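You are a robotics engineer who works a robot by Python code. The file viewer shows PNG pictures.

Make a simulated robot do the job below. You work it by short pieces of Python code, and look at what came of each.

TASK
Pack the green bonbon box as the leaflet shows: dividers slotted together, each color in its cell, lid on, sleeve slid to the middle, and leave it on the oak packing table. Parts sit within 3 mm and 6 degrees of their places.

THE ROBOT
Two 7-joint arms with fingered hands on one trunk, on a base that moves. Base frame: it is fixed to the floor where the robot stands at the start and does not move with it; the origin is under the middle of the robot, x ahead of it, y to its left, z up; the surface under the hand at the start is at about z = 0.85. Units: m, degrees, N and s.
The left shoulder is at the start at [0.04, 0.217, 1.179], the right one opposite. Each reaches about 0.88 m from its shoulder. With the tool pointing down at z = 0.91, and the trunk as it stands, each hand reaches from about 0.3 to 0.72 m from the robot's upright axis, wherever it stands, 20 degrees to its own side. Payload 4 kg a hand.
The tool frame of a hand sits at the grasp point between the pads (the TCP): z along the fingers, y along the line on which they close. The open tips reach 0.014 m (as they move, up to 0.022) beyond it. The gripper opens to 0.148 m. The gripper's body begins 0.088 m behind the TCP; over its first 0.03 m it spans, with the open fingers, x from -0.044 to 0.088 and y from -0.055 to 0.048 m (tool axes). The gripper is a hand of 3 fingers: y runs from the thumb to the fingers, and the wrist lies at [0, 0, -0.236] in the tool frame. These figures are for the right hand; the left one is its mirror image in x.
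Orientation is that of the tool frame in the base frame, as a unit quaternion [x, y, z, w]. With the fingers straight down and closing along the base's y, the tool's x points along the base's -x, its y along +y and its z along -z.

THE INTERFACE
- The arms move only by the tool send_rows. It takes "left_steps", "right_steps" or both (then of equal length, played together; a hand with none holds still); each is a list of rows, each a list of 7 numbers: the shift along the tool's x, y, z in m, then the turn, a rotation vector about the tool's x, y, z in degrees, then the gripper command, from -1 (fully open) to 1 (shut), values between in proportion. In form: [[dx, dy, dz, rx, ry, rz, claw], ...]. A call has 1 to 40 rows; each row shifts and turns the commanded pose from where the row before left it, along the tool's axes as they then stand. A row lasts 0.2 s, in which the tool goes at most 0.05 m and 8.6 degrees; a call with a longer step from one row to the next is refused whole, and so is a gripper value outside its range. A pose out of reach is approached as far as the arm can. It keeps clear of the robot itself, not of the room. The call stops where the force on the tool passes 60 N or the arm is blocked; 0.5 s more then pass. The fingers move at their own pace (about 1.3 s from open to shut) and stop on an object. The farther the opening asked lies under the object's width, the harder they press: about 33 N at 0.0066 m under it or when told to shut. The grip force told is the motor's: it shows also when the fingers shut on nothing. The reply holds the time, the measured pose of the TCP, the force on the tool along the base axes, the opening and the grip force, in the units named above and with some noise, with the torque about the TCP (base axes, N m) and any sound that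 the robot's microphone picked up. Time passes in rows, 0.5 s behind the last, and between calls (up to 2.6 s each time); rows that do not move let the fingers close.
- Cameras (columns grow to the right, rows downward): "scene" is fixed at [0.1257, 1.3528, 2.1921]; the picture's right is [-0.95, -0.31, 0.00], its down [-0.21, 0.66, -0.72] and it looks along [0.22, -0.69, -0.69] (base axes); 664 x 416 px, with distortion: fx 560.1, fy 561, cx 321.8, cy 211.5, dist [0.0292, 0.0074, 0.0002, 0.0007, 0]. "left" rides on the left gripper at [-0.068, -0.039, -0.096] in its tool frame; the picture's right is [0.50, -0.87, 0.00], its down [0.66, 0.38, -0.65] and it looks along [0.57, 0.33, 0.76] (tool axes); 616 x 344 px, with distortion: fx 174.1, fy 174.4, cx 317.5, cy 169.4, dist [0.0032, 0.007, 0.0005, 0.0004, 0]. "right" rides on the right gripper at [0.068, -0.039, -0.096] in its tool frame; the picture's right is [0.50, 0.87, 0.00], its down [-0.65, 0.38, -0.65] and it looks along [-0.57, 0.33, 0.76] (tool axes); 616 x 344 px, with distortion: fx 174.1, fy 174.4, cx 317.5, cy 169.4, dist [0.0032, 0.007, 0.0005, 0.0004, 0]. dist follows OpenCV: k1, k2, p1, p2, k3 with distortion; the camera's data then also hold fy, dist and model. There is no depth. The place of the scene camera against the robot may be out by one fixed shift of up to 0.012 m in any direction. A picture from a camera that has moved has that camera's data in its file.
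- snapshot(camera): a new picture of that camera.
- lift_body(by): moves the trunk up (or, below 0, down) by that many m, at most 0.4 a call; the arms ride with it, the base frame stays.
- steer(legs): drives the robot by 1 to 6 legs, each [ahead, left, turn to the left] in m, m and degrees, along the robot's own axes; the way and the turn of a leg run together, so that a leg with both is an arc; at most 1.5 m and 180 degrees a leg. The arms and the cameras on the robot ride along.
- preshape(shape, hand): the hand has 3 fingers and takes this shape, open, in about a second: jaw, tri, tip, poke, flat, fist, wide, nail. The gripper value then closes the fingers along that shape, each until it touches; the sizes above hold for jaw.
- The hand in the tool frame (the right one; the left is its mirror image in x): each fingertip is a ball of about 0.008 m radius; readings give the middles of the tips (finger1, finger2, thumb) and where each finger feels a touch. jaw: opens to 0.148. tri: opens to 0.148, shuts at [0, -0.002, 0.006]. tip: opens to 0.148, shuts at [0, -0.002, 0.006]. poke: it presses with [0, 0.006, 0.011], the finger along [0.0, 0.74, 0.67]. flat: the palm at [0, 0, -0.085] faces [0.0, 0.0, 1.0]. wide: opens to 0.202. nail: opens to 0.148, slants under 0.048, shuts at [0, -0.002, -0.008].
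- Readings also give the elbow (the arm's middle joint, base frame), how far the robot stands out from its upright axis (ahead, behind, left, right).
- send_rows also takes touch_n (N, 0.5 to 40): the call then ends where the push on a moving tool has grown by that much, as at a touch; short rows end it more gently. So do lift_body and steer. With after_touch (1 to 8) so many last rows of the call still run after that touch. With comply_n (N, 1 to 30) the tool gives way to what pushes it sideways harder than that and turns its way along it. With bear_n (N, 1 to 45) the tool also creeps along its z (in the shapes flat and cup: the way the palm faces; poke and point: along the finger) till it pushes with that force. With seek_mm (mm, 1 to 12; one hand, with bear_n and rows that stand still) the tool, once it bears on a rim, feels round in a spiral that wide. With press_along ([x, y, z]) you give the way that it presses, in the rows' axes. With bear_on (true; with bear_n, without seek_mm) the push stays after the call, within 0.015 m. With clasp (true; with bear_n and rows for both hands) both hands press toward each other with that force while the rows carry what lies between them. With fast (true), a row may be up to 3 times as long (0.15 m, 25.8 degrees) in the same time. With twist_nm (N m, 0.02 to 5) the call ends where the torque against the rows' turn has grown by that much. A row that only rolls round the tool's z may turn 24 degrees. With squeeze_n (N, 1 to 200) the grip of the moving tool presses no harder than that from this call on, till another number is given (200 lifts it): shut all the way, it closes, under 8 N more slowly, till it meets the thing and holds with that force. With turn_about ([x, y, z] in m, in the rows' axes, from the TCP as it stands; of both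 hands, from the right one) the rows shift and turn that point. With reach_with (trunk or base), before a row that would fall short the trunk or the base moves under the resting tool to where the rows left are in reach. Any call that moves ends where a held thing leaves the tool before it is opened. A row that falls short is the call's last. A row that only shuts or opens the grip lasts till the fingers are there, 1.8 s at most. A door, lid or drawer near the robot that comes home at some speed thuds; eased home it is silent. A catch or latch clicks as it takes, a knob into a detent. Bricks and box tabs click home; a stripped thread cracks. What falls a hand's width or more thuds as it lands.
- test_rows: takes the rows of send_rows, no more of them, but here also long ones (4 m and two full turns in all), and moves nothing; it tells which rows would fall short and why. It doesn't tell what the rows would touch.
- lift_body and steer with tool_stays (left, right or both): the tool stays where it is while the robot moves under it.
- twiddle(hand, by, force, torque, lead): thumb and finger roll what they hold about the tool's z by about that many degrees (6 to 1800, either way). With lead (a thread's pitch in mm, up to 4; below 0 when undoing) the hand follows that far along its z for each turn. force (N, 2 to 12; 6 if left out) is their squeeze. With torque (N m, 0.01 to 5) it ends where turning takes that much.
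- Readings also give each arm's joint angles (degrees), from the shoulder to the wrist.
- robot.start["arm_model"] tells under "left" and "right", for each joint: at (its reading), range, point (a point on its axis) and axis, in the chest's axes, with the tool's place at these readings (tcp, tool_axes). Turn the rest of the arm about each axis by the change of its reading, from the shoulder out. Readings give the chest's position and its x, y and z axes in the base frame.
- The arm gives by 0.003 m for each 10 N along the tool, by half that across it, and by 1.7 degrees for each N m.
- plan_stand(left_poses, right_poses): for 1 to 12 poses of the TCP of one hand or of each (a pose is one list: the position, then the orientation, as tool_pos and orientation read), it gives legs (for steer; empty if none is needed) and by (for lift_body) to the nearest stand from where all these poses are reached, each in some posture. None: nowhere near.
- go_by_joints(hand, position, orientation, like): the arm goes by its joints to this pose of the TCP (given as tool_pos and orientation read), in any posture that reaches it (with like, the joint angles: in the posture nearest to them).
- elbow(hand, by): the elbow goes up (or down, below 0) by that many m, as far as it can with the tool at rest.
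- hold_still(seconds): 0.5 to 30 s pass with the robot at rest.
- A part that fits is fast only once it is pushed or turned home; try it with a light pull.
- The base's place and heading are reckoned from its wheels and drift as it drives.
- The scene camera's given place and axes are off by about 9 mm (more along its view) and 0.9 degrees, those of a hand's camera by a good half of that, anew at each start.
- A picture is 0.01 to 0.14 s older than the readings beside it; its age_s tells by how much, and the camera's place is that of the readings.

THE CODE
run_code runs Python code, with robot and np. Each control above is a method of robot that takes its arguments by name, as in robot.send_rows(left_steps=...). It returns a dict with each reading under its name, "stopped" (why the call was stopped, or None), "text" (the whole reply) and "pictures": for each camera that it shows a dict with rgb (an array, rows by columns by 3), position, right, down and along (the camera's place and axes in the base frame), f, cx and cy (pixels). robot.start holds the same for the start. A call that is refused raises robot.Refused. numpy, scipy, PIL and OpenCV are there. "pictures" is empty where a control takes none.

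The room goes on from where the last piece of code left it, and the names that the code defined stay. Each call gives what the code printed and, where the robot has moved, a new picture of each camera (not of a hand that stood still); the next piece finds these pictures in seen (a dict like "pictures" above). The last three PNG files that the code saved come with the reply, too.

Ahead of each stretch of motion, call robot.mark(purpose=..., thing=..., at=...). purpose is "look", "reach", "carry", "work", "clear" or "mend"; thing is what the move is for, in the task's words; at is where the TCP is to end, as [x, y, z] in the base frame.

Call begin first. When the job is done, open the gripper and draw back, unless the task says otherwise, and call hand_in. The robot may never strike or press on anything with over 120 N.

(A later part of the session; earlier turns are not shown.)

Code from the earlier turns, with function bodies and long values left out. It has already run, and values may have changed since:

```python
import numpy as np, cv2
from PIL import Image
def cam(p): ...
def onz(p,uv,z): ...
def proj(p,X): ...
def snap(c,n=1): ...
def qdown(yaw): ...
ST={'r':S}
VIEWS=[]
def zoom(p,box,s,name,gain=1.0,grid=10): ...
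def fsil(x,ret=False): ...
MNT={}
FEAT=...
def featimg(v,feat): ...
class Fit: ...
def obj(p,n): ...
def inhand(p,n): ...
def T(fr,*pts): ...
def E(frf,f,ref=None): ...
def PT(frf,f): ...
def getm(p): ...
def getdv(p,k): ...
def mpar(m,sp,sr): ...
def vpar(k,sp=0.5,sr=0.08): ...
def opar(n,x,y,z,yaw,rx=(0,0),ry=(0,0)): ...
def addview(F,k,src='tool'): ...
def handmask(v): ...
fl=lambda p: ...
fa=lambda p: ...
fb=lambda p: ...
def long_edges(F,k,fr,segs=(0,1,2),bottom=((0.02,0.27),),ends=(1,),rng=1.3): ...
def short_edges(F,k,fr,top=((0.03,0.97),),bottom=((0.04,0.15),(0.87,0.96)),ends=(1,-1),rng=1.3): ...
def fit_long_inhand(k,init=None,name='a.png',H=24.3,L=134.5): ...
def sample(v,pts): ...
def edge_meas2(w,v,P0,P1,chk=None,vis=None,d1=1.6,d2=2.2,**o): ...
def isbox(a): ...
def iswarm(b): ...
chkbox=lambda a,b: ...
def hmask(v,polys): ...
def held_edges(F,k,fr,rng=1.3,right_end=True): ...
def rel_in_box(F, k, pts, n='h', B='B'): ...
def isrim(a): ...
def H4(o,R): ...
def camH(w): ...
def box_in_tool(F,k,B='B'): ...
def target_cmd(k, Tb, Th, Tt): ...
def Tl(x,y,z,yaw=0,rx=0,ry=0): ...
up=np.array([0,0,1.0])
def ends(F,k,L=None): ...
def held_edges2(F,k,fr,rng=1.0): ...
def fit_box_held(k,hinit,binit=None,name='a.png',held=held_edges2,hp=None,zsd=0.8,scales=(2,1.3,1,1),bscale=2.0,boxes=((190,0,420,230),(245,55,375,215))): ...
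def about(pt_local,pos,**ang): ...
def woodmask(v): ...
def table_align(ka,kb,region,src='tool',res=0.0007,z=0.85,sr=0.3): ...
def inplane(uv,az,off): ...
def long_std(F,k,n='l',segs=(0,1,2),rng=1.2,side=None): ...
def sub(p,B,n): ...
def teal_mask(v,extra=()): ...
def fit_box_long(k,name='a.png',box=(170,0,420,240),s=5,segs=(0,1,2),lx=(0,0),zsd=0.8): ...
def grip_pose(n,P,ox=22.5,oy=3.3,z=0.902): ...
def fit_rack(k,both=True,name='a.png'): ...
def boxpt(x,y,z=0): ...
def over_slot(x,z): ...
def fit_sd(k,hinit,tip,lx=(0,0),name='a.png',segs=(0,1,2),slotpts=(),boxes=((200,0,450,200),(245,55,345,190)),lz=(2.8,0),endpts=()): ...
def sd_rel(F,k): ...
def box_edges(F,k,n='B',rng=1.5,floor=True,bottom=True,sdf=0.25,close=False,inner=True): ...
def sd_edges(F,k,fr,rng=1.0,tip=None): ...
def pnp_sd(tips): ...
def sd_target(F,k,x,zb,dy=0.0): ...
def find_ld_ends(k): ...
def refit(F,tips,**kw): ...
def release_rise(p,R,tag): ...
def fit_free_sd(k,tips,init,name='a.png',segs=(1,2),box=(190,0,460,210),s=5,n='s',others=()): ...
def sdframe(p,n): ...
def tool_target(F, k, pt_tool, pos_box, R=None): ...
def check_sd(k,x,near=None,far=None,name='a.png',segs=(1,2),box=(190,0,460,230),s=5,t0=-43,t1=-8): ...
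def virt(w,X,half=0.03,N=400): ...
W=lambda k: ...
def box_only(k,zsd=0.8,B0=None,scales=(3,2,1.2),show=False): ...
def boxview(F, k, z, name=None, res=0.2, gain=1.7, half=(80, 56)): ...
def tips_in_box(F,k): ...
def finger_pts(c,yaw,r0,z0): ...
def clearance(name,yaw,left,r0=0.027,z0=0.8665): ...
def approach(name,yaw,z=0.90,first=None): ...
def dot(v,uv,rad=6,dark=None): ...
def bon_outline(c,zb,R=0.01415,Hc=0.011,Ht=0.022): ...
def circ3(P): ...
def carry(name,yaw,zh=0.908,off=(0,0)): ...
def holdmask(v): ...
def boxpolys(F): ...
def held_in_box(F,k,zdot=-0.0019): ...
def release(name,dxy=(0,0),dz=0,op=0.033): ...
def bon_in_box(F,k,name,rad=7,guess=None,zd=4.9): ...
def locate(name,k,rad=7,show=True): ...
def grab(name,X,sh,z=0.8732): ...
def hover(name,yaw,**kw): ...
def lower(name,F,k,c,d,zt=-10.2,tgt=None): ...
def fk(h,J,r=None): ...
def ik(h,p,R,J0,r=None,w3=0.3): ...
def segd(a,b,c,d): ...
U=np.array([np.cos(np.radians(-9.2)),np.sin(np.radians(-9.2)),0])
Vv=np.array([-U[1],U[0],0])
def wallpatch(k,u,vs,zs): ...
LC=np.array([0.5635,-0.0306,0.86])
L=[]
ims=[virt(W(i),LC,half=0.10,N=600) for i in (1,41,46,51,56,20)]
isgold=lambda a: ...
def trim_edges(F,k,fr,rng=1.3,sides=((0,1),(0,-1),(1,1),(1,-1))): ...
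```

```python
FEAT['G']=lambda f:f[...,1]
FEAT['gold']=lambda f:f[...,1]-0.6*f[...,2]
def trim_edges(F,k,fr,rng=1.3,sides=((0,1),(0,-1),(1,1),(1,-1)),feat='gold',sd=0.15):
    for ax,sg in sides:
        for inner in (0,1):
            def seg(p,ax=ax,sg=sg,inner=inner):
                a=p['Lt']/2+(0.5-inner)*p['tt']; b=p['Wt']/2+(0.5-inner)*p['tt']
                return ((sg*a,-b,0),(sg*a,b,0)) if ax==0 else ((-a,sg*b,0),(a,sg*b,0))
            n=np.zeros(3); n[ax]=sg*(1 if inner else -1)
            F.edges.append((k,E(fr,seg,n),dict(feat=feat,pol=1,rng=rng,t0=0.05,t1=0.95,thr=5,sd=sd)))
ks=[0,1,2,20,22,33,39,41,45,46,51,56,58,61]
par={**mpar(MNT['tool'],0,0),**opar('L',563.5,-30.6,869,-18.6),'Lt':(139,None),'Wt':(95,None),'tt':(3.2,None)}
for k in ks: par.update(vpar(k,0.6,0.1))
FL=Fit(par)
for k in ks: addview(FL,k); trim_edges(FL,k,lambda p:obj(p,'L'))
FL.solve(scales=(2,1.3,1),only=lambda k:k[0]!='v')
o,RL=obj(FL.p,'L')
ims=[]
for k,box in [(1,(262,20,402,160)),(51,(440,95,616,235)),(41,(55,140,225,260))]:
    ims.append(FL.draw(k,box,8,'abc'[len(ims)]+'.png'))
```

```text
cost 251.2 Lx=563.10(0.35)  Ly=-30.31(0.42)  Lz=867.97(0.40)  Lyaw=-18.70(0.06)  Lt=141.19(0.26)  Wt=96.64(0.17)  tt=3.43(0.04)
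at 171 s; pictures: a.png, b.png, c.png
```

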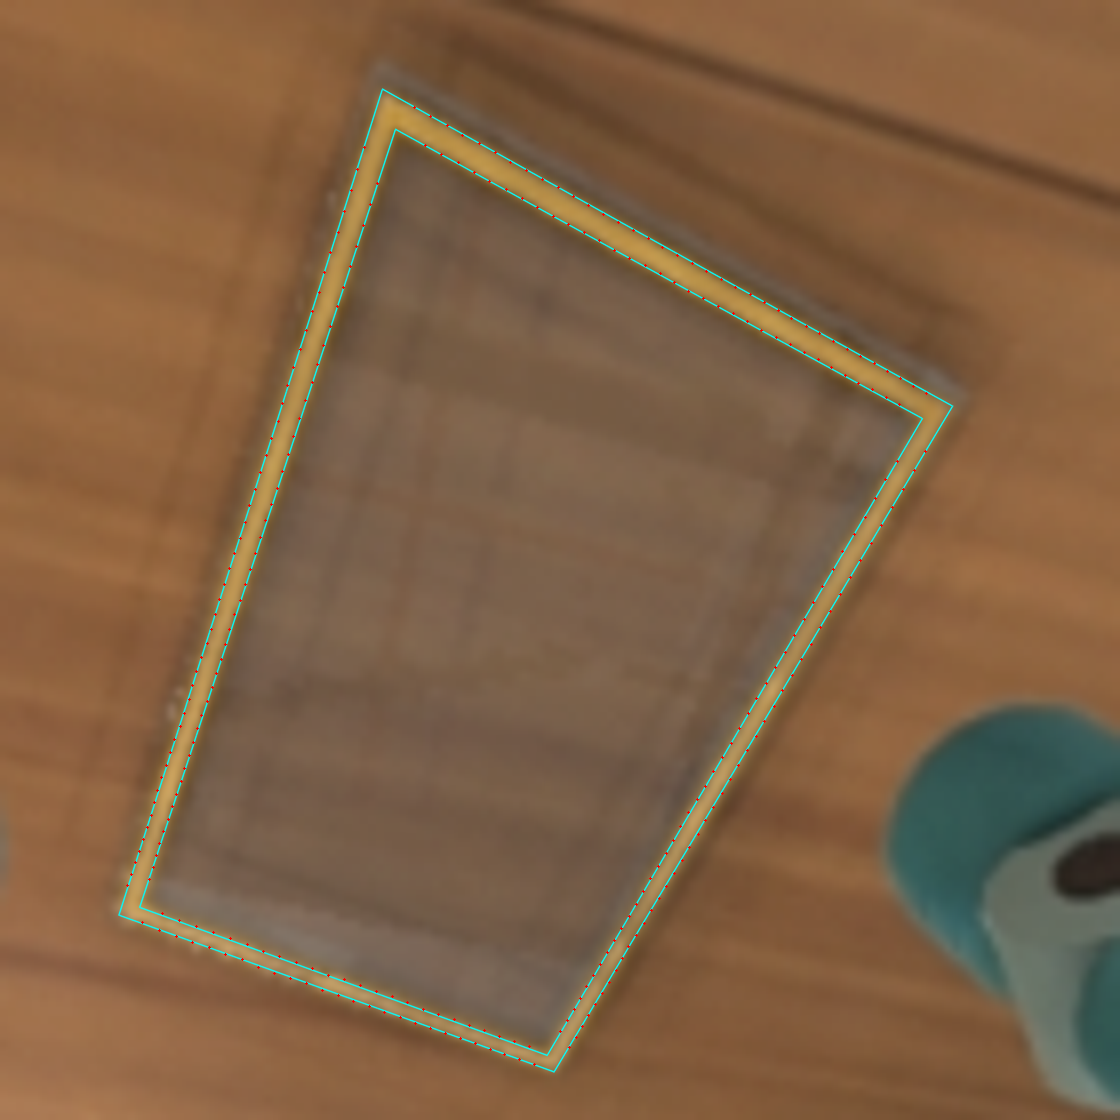

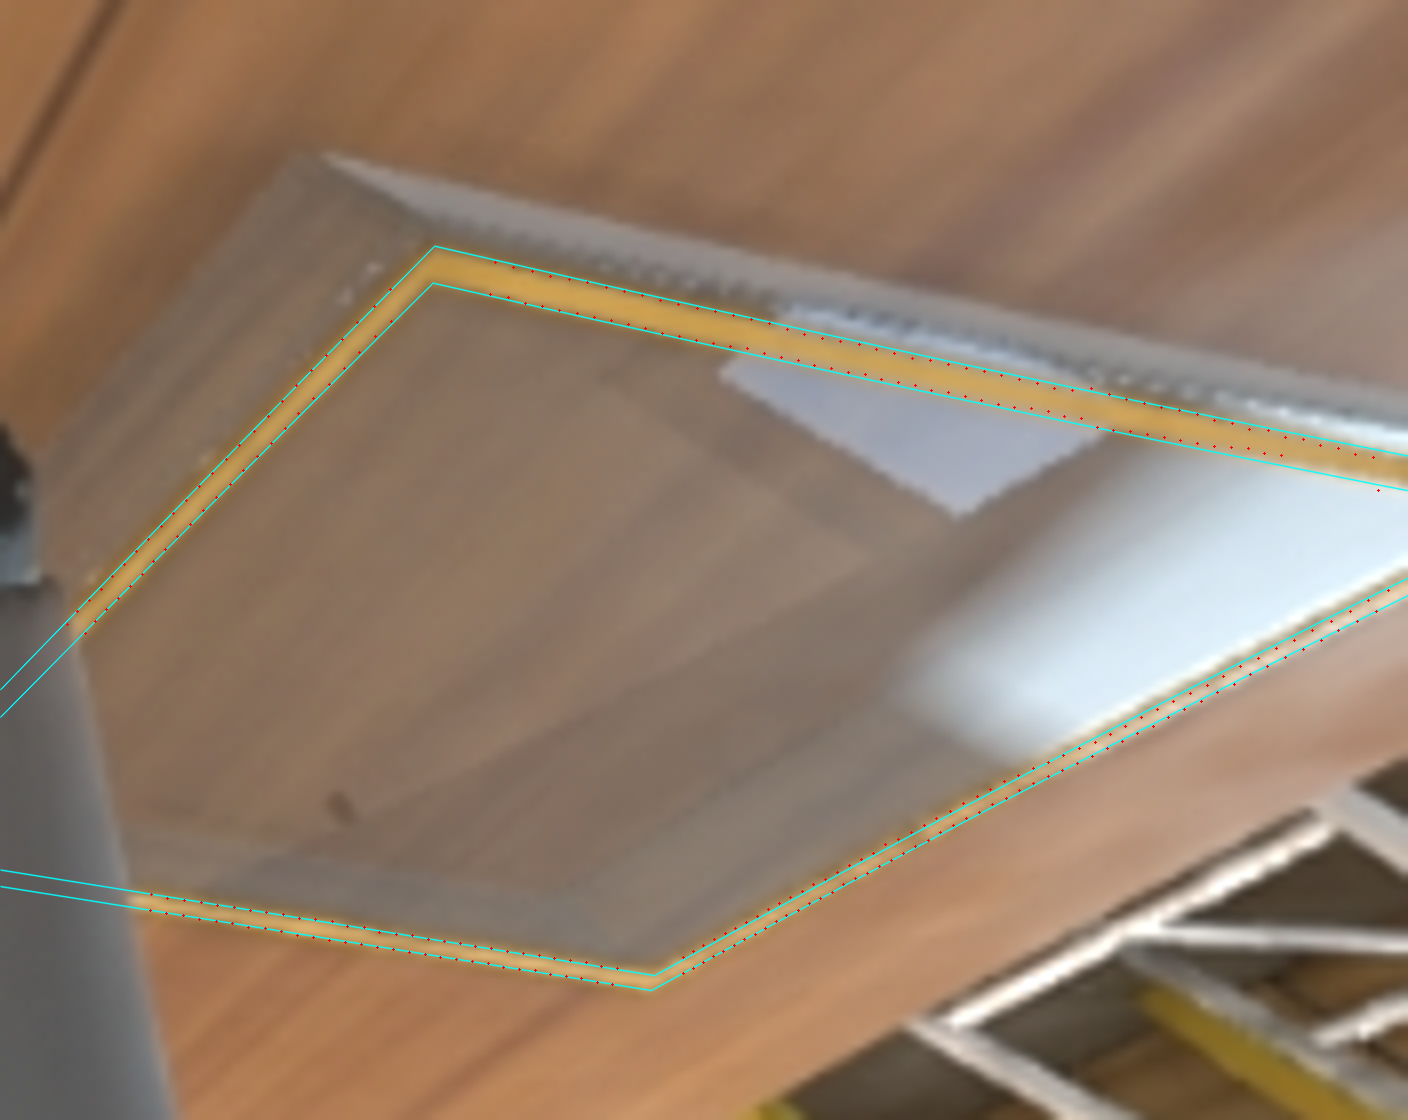

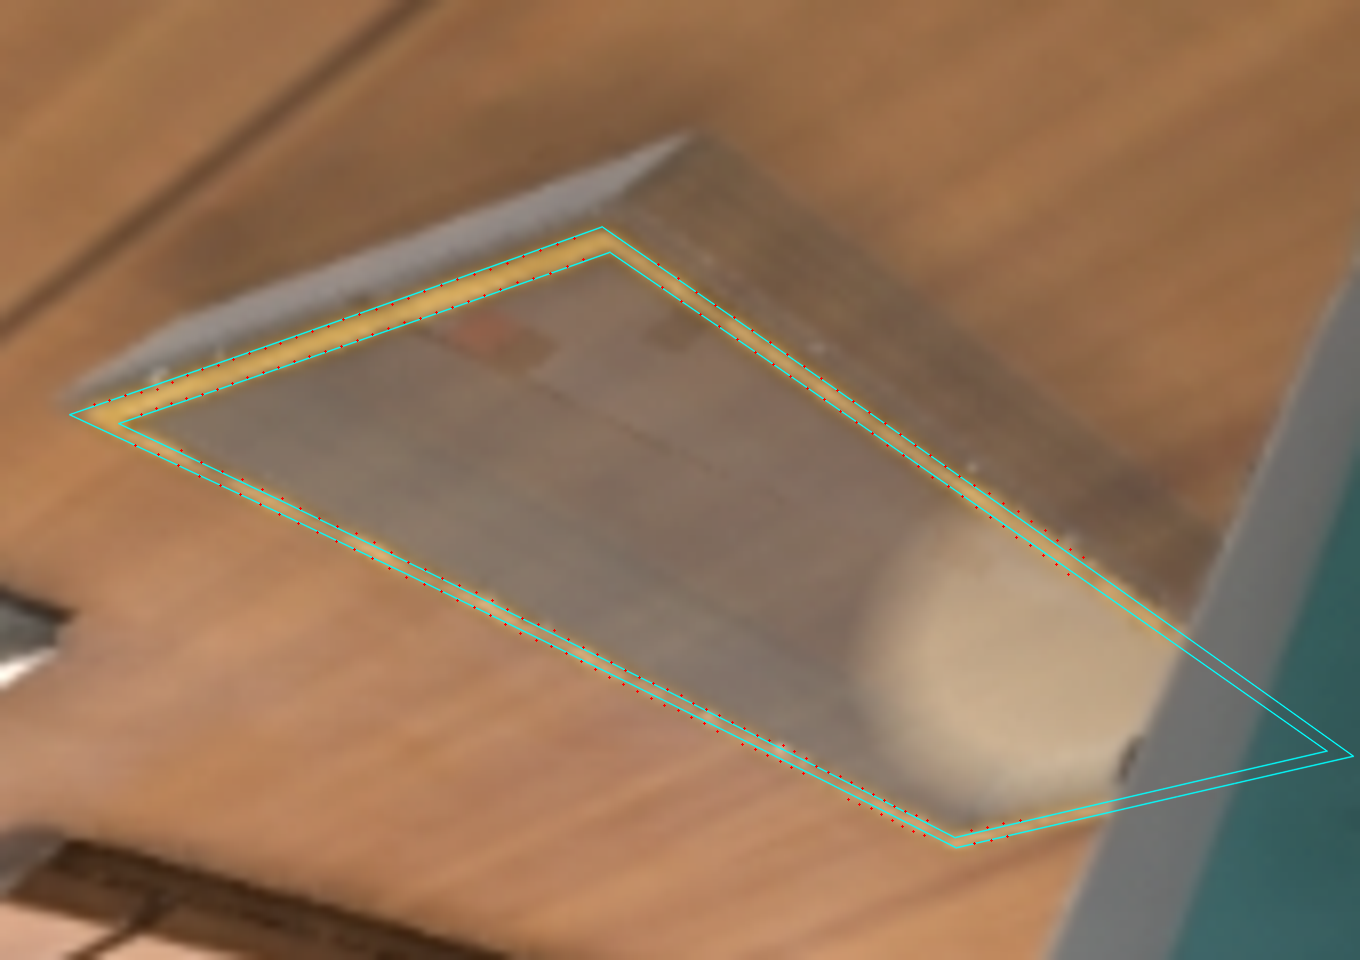

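```python
def lid_outline(F,k,fr,rng=1.5,feat='sat',pol=-1,thr=2.0):
    p=F.p; w=F.views[k][1](p); o,R=fr(p); c=R.T@(cam(w)[0]-o)*1000
    for ax in (0,1):
        for sg in (1,-1):
            def seg(p,z,ax=ax,sg=sg):
                a=p['Ll']/2; b=p['Wl']/2
                return ((sg*a,-b,z),(sg*a,b,z)) if ax==0 else ((-a,sg*b,z),(a,sg*b,z))
            nrm=np.zeros(3); nrm[ax]=sg; facing=c[ax]*sg-(p['Ll'] if ax==0 else p['Wl'])/2
            if facing>25: F.edges.append((k,E(fr,lambda p,seg=seg:seg(p,p['Hl']),(0,0,-1)),dict(feat=feat,pol=pol,rng=rng,sd=0.3,thr=thr)))
            elif -70<facing<-1 : F.edges.append((k,E(fr,lambda p,seg=seg:seg(p,0.3),-nrm),dict(feat=feat,pol=pol,rng=rng,sd=0.3,thr=thr)))
    for sx in (1,-1):
        for sy in (1,-1):
            fx=c[0]*sx-p['Ll']/2; fy=c[1]*sy-p['Wl']/2
            if fx*fy<0 and max(fx,fy)>30: F.edges.append((k,E(fr,lambda p,sx=sx,sy=sy:((sx*p['Ll']/2,sy*p['Wl']/2,0.3),(sx*p['Ll']/2,sy*p['Wl']/2,p['Hl'])),(-sx,-sy,0)),dict(feat=feat,pol=pol,rng=rng,t0=0.15,t1=0.85,sd=0.3,thr=thr)))
par.update({'Ll':(149,None),'Wl':(104.4,None),'Hl':(18.5,1.0)})
F2=Fit(par); F2.p.update(FL.p)
for k in ks: addview(F2,k); trim_edges(F2,k,lambda p:obj(p,'L')); lid_outline(F2,k,lambda p:obj(p,'L'))
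F2.solve(scales=(1.3,1),only=lambda k:k[0]!='v')
ims=[]
for k,box in [(56,(440,0,616,175)),(51,(440,95,616,235)),(20,(0,110,170,270))]:
    ims.append(F2.draw(k,box,8,'abc'[len(ims)]+'.png'))
```

```text
cost 315.6 Lx=562.99(0.35)  Ly=-30.32(0.39)  Lz=868.00(0.40)  Lyaw=-18.71(0.06)  Lt=141.10(0.25)  Wt=96.65(0.16)  tt=3.43(0.04)  Ll=149.07(0.31)  Wl=104.32(0.25)  Hl=18.84(0.12)
at 171 s; pictures: a.png, b.png, c.png
```

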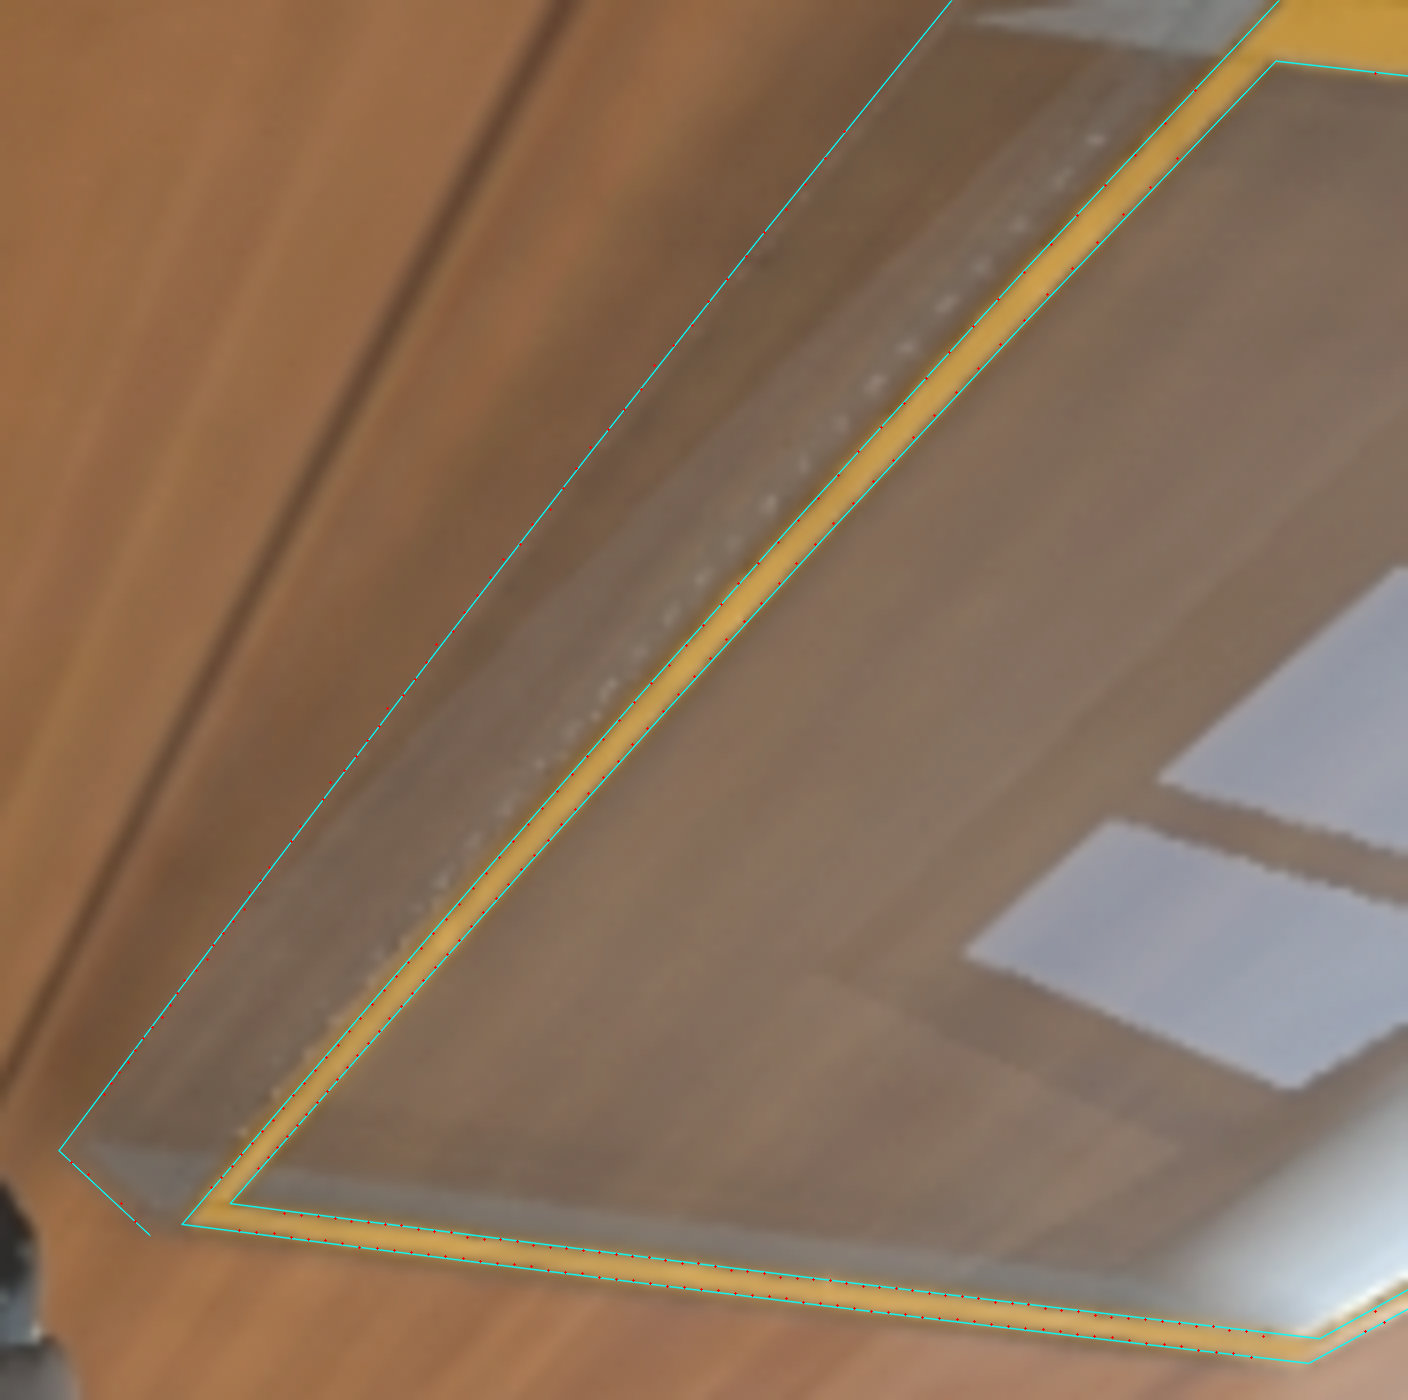

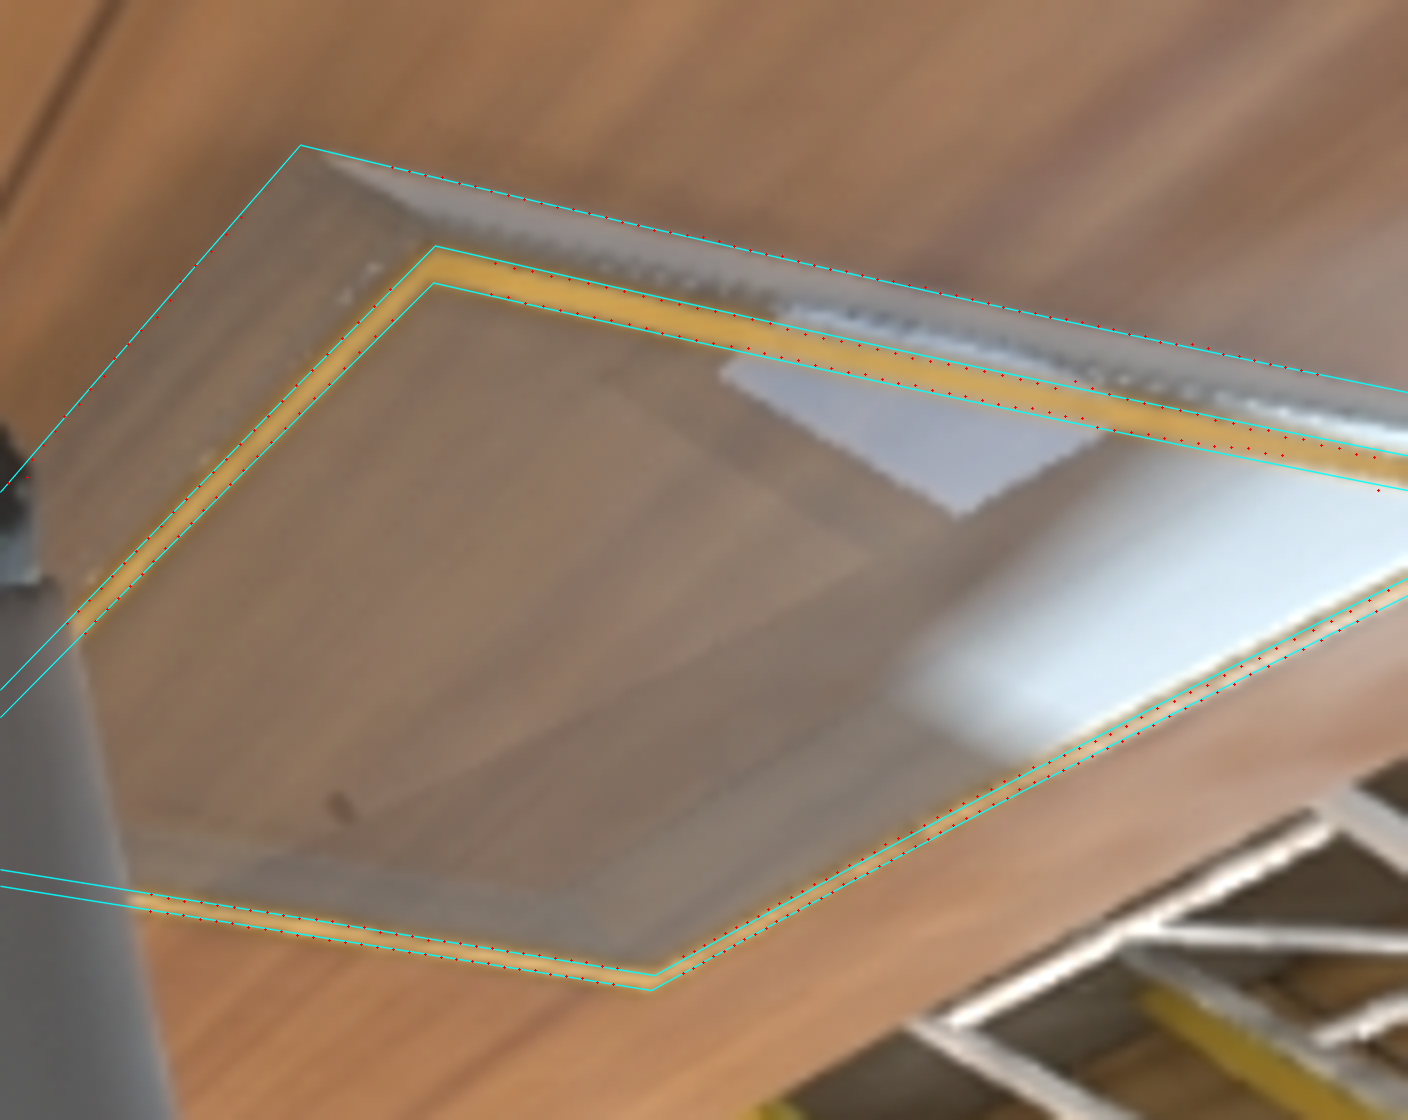

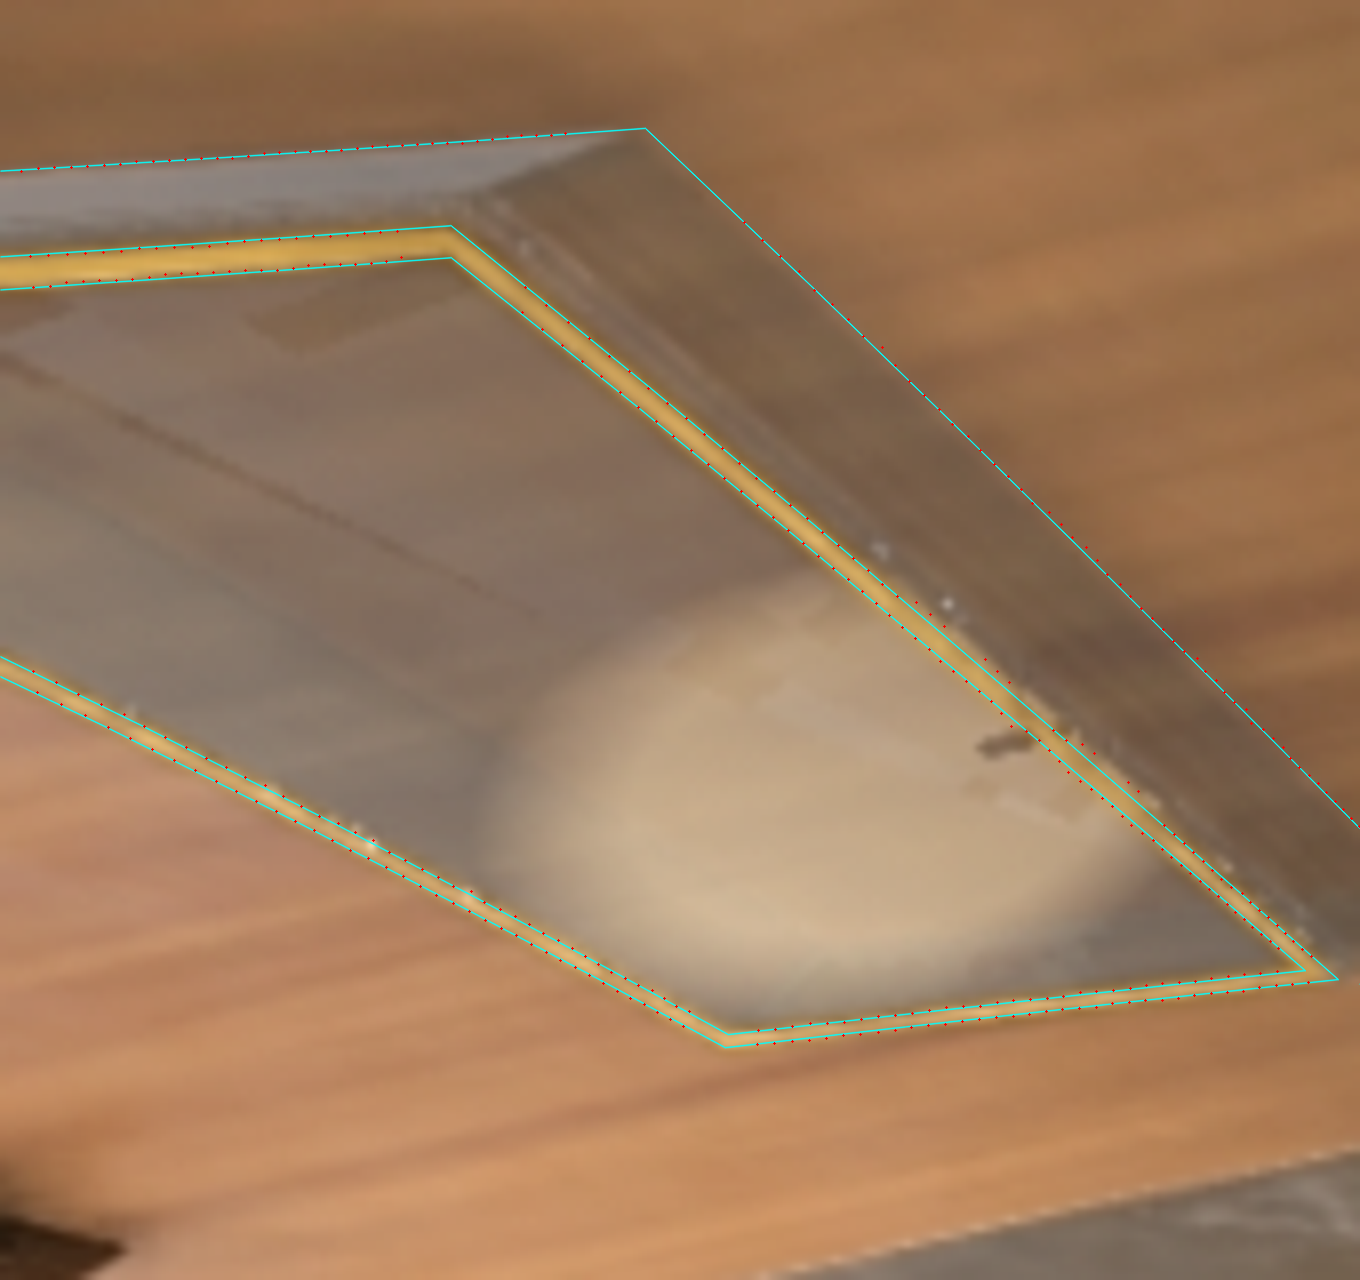

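```python
LIDD={k:F2.p[k] for k in ('Lt','Wt','tt','Ll','Wl','Hl')}; LID0=[F2.p['L'+a] for a in ('x','y','z','yaw')]
sc=snap('scene',4); rv=snap('right',6)
uvf=lambda P:np.round([np.dot(P,U),np.dot(P,Vv),P[2]],3)
for nm,uv,z in [('door floor L',(541,169),0),('door floor R',(606,191),0),('table FR corner',(397,125),0.85),('table BR',(337,109),0.85),('leg floor',(383,273),0)]:
    P_=onz(sc,uv,z); print(nm,P_.round(3),uvf(P_))
zoom(sc,(280,60,440,200),10,'a.png',1.3)
zoom(rv,(0,0,616,344),3,'b.png',1.2,grid=20)
ims=[virt(W(i),np.array([0.745,-0.49,0.868]),half=0.09,N=600) for i in (0,48,49)]
Image.fromarray(np.hstack(ims)).save('c.png')
```

```text
door floor L [-0.323 -1.59   0.   ] [-0.064 -1.621  0.   ]
door floor R [-0.687 -1.496  0.   ] [-0.439 -1.587  0.   ]
table FR corner [ 0.423 -0.562  0.85 ] [ 0.508 -0.487  0.85 ]
table BR [ 0.693 -0.598  0.85 ] [ 0.779 -0.479  0.85 ]
leg floor [ 0.399 -0.488  0.   ] [ 0.472 -0.418  0.   ]
at 171 s; pictures: a.png, b.png, c.png
```

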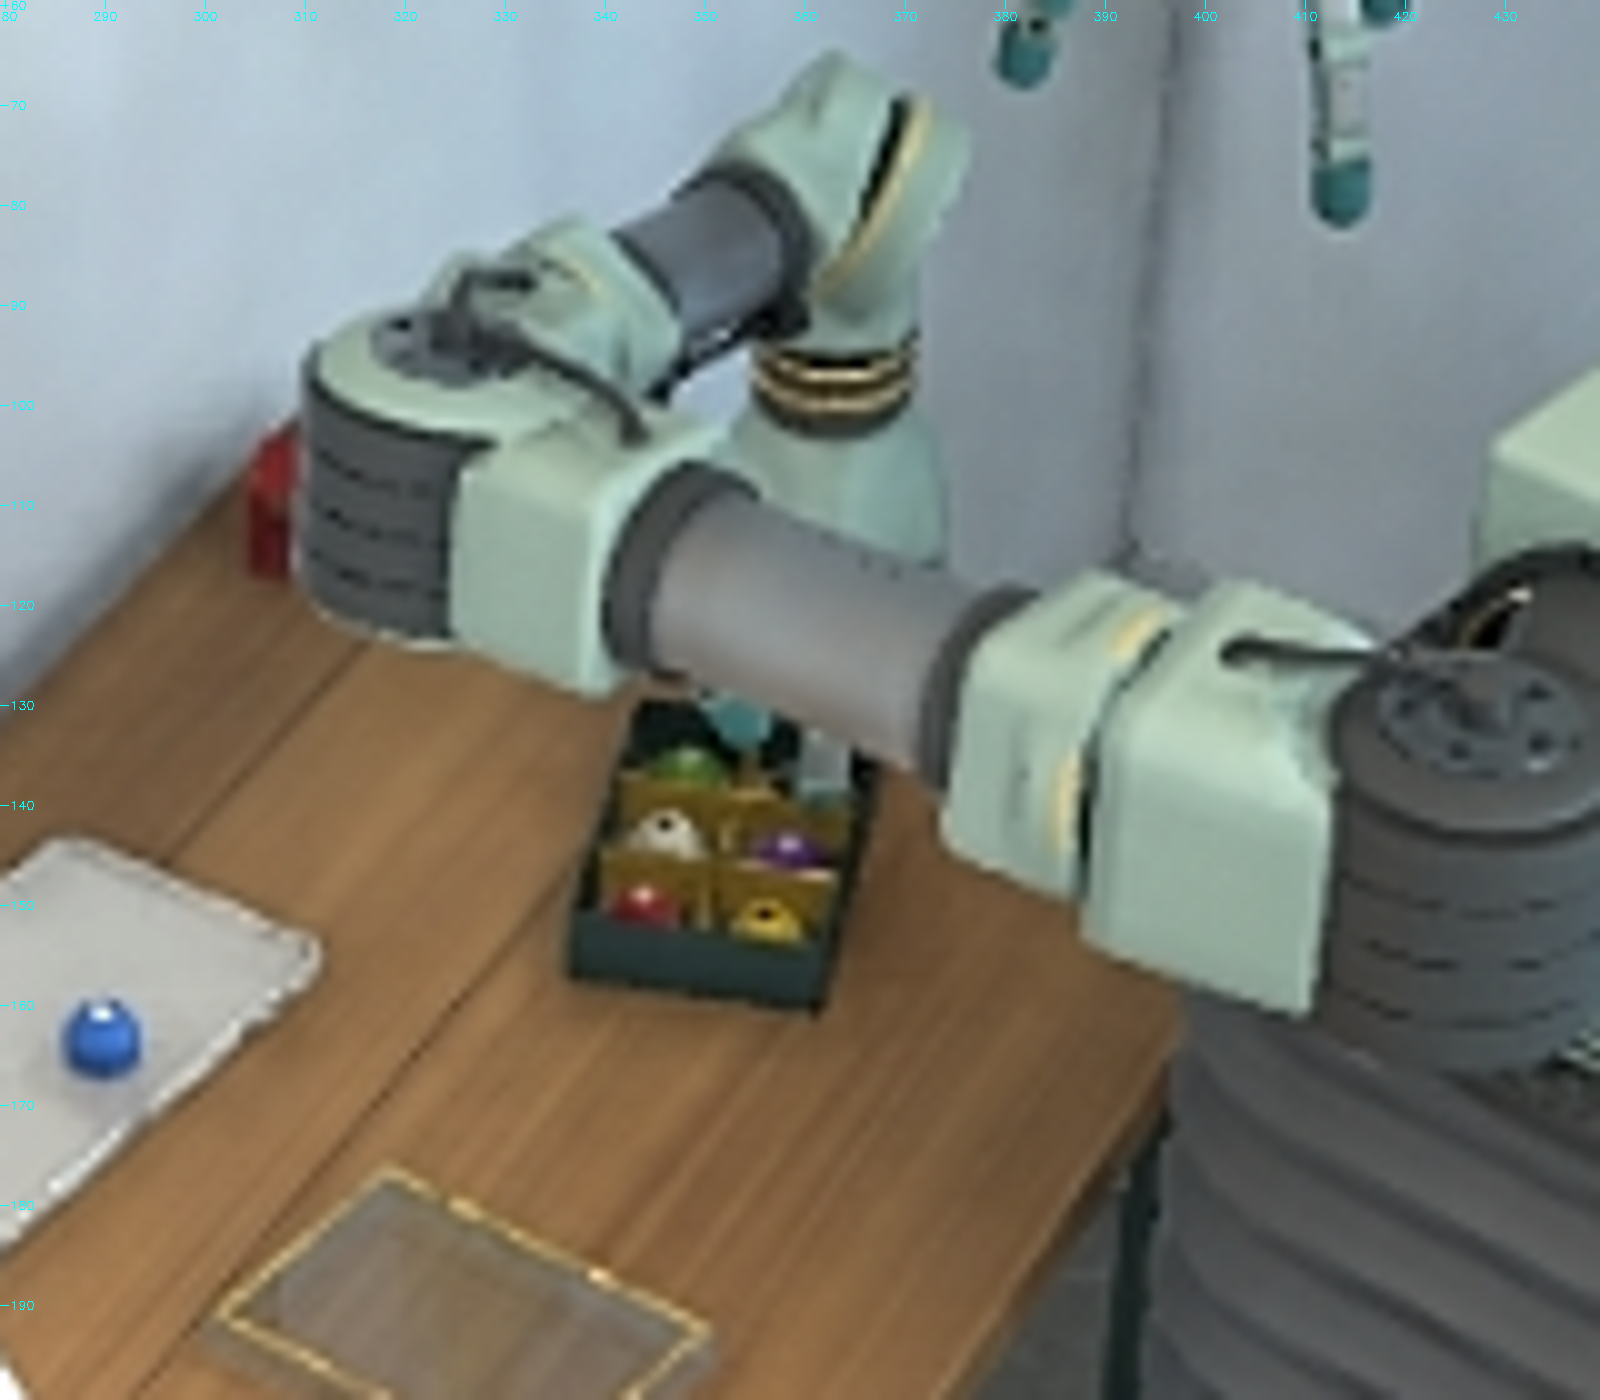

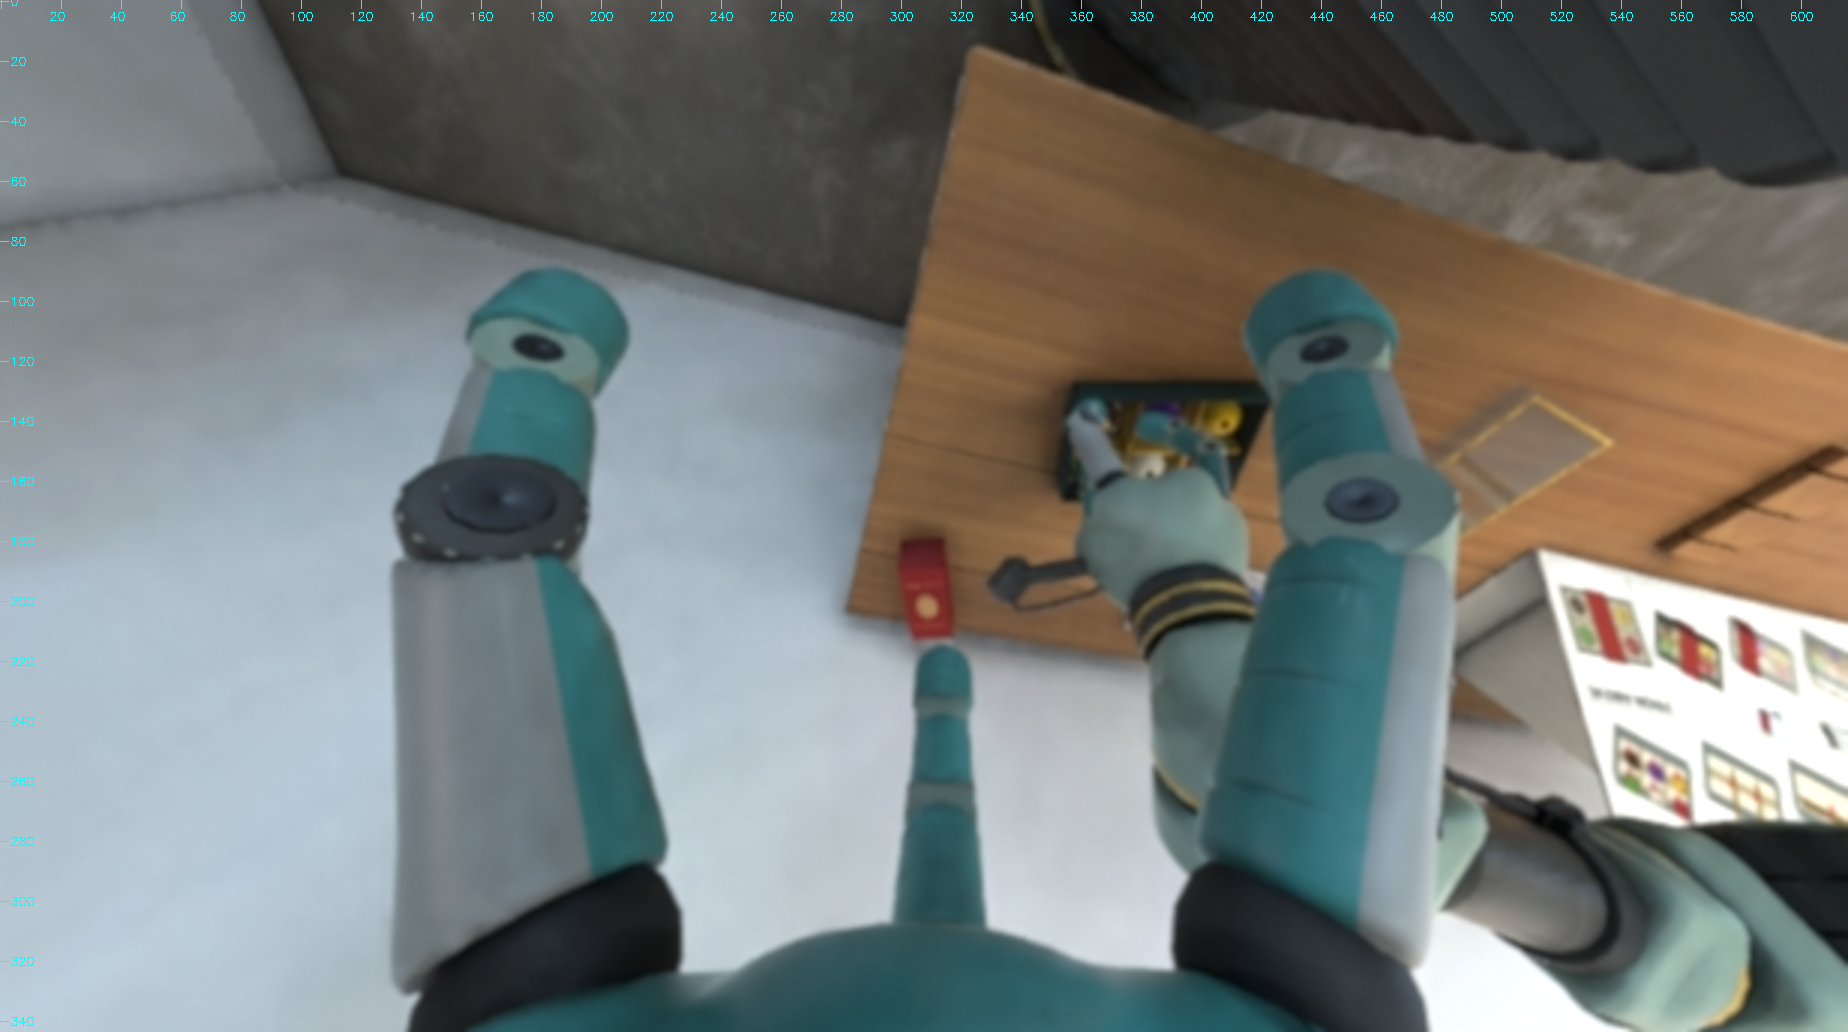

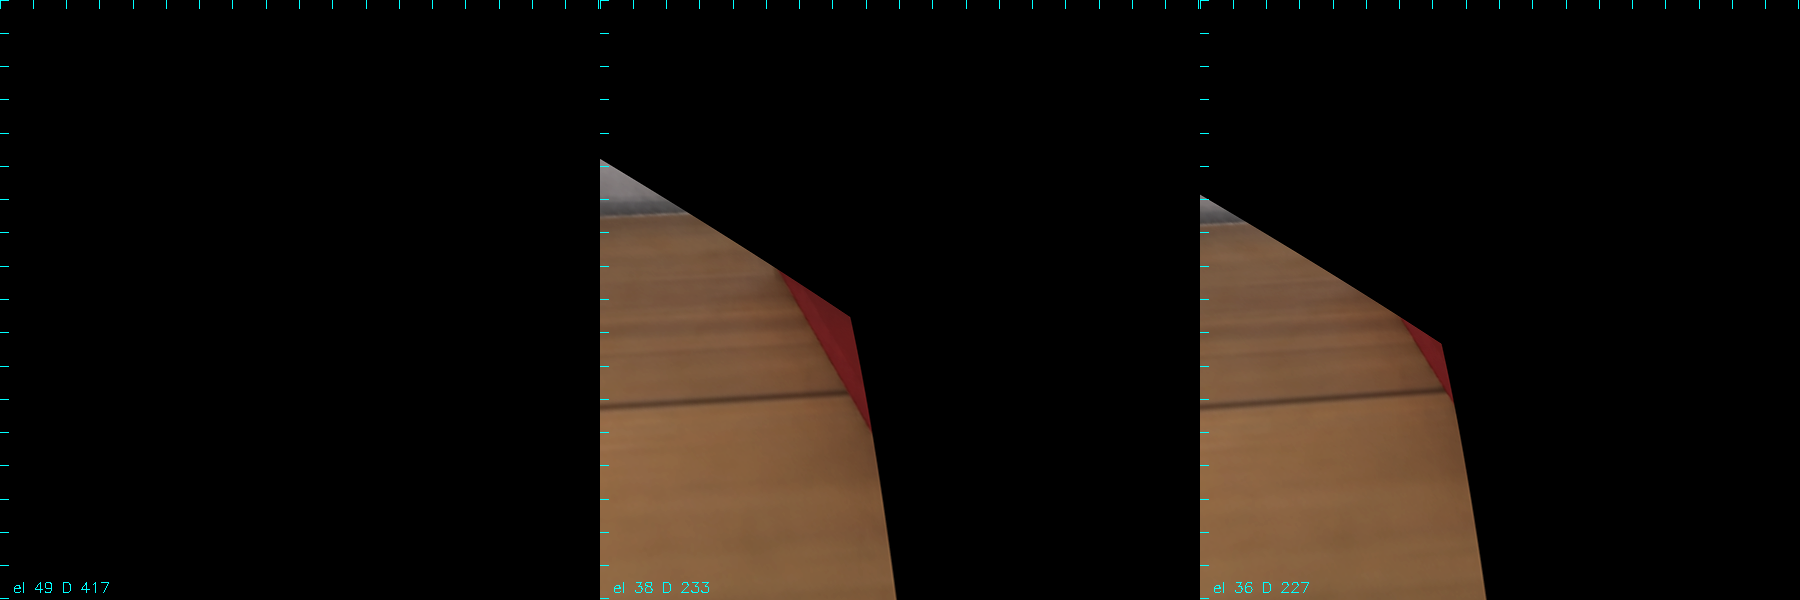

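```python
for nm,uv,z in [('FR',(323.5,14.5),0.85),('BR',(281.5,203.5),0.85),('front edge',(560,95),0.85),('front edge2',(400,41.5),0.85),('right edge',(302,105),0.85),('seam',(295,145),0.85),('sl a',(300,180),0.85),('sl b',(314.5,179),0.85),('sl c',(303.5,213),0.888),('sl d',(317.5,212),0.888),('box c1',(357,127),0.85),('box c2',(423,127),0.85)]:
    P_=onz(rv,uv,z); print(nm,P_.round(4),uvf(P_))
print('box true corners',boxpt(71.2,49,31.1).round(4),boxpt(-71.2,49,31.1).round(4))
B_=lambda u,v,z:u*U+v*Vv+z*up
yb=-9.2-90  # box long axis along -V
def pose(p,yaw): return [float(x) for x in list(p)+list(qdown(yaw).as_quat())]
LP=[pose([0.569,-0.011,0.866],101.3),pose(boxpt(0,-20,0)*[1,1,0]+[0,0,0.881],36.4),pose(B_(0.57,-0.445,0.881),20.8),pose(B_(0.55,-0.37,0.89),110)]
RP=[pose([0.751,-0.525,0.876],10),pose(B_(0.55,-0.59,0.873),-9.2),pose(B_(0.55,-0.43,0.876),-9.2)]
print(robot.plan_stand(left_poses=LP,right_poses=RP))
print(ST['r']['stands out'],ST['r']['right_joint angles'])
zoom(rv,(270,160,340,230),16,'a.png',1.4)
```

```text
FR [ 0.3327 -0.5049  0.85  ] [ 0.409 -0.445  0.85 ]
BR [ 0.8173 -0.5835  0.85  ] [ 0.9   -0.445  0.85 ]
front edge [ 0.4075 -0.0192  0.85  ] [0.405 0.046 0.85 ]
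front edge2 [ 0.3529 -0.3704  0.85  ] [ 0.408 -0.309  0.85 ]
right edge [ 0.4788 -0.5316  0.85  ] [ 0.558 -0.448  0.85 ]
seam [ 0.5805 -0.5439  0.85  ] [ 0.66  -0.444  0.85 ]
sl a [ 0.7008 -0.5264  0.85  ] [ 0.776 -0.408  0.85 ]
sl b [ 0.6922 -0.4842  0.85  ] [ 0.761 -0.367  0.85 ]
sl c [ 0.809  -0.5077  0.888 ] [ 0.88  -0.372  0.888]
sl d [ 0.799  -0.4638  0.888 ] [ 0.863 -0.33   0.888]
box c1 [ 0.5161 -0.4025  0.85  ] [ 0.574 -0.315  0.85 ]
box c2 [ 0.4999 -0.2512  0.85  ] [ 0.534 -0.168  0.85 ]
box true corners [ 0.5109 -0.3965  0.8494] [ 0.4951 -0.255   0.8494]
{'stopped': None, 'text': 'legs: None\nby: None', 'legs': None, 'by': None, 'pictures': {}}
[0.546, 0.276, 0.316, 0.506] [105.7, 41.0, -75.3, 113.3, -120.4, 137.3, 115.1]
at 171 s; pictures: scene, a.png
```

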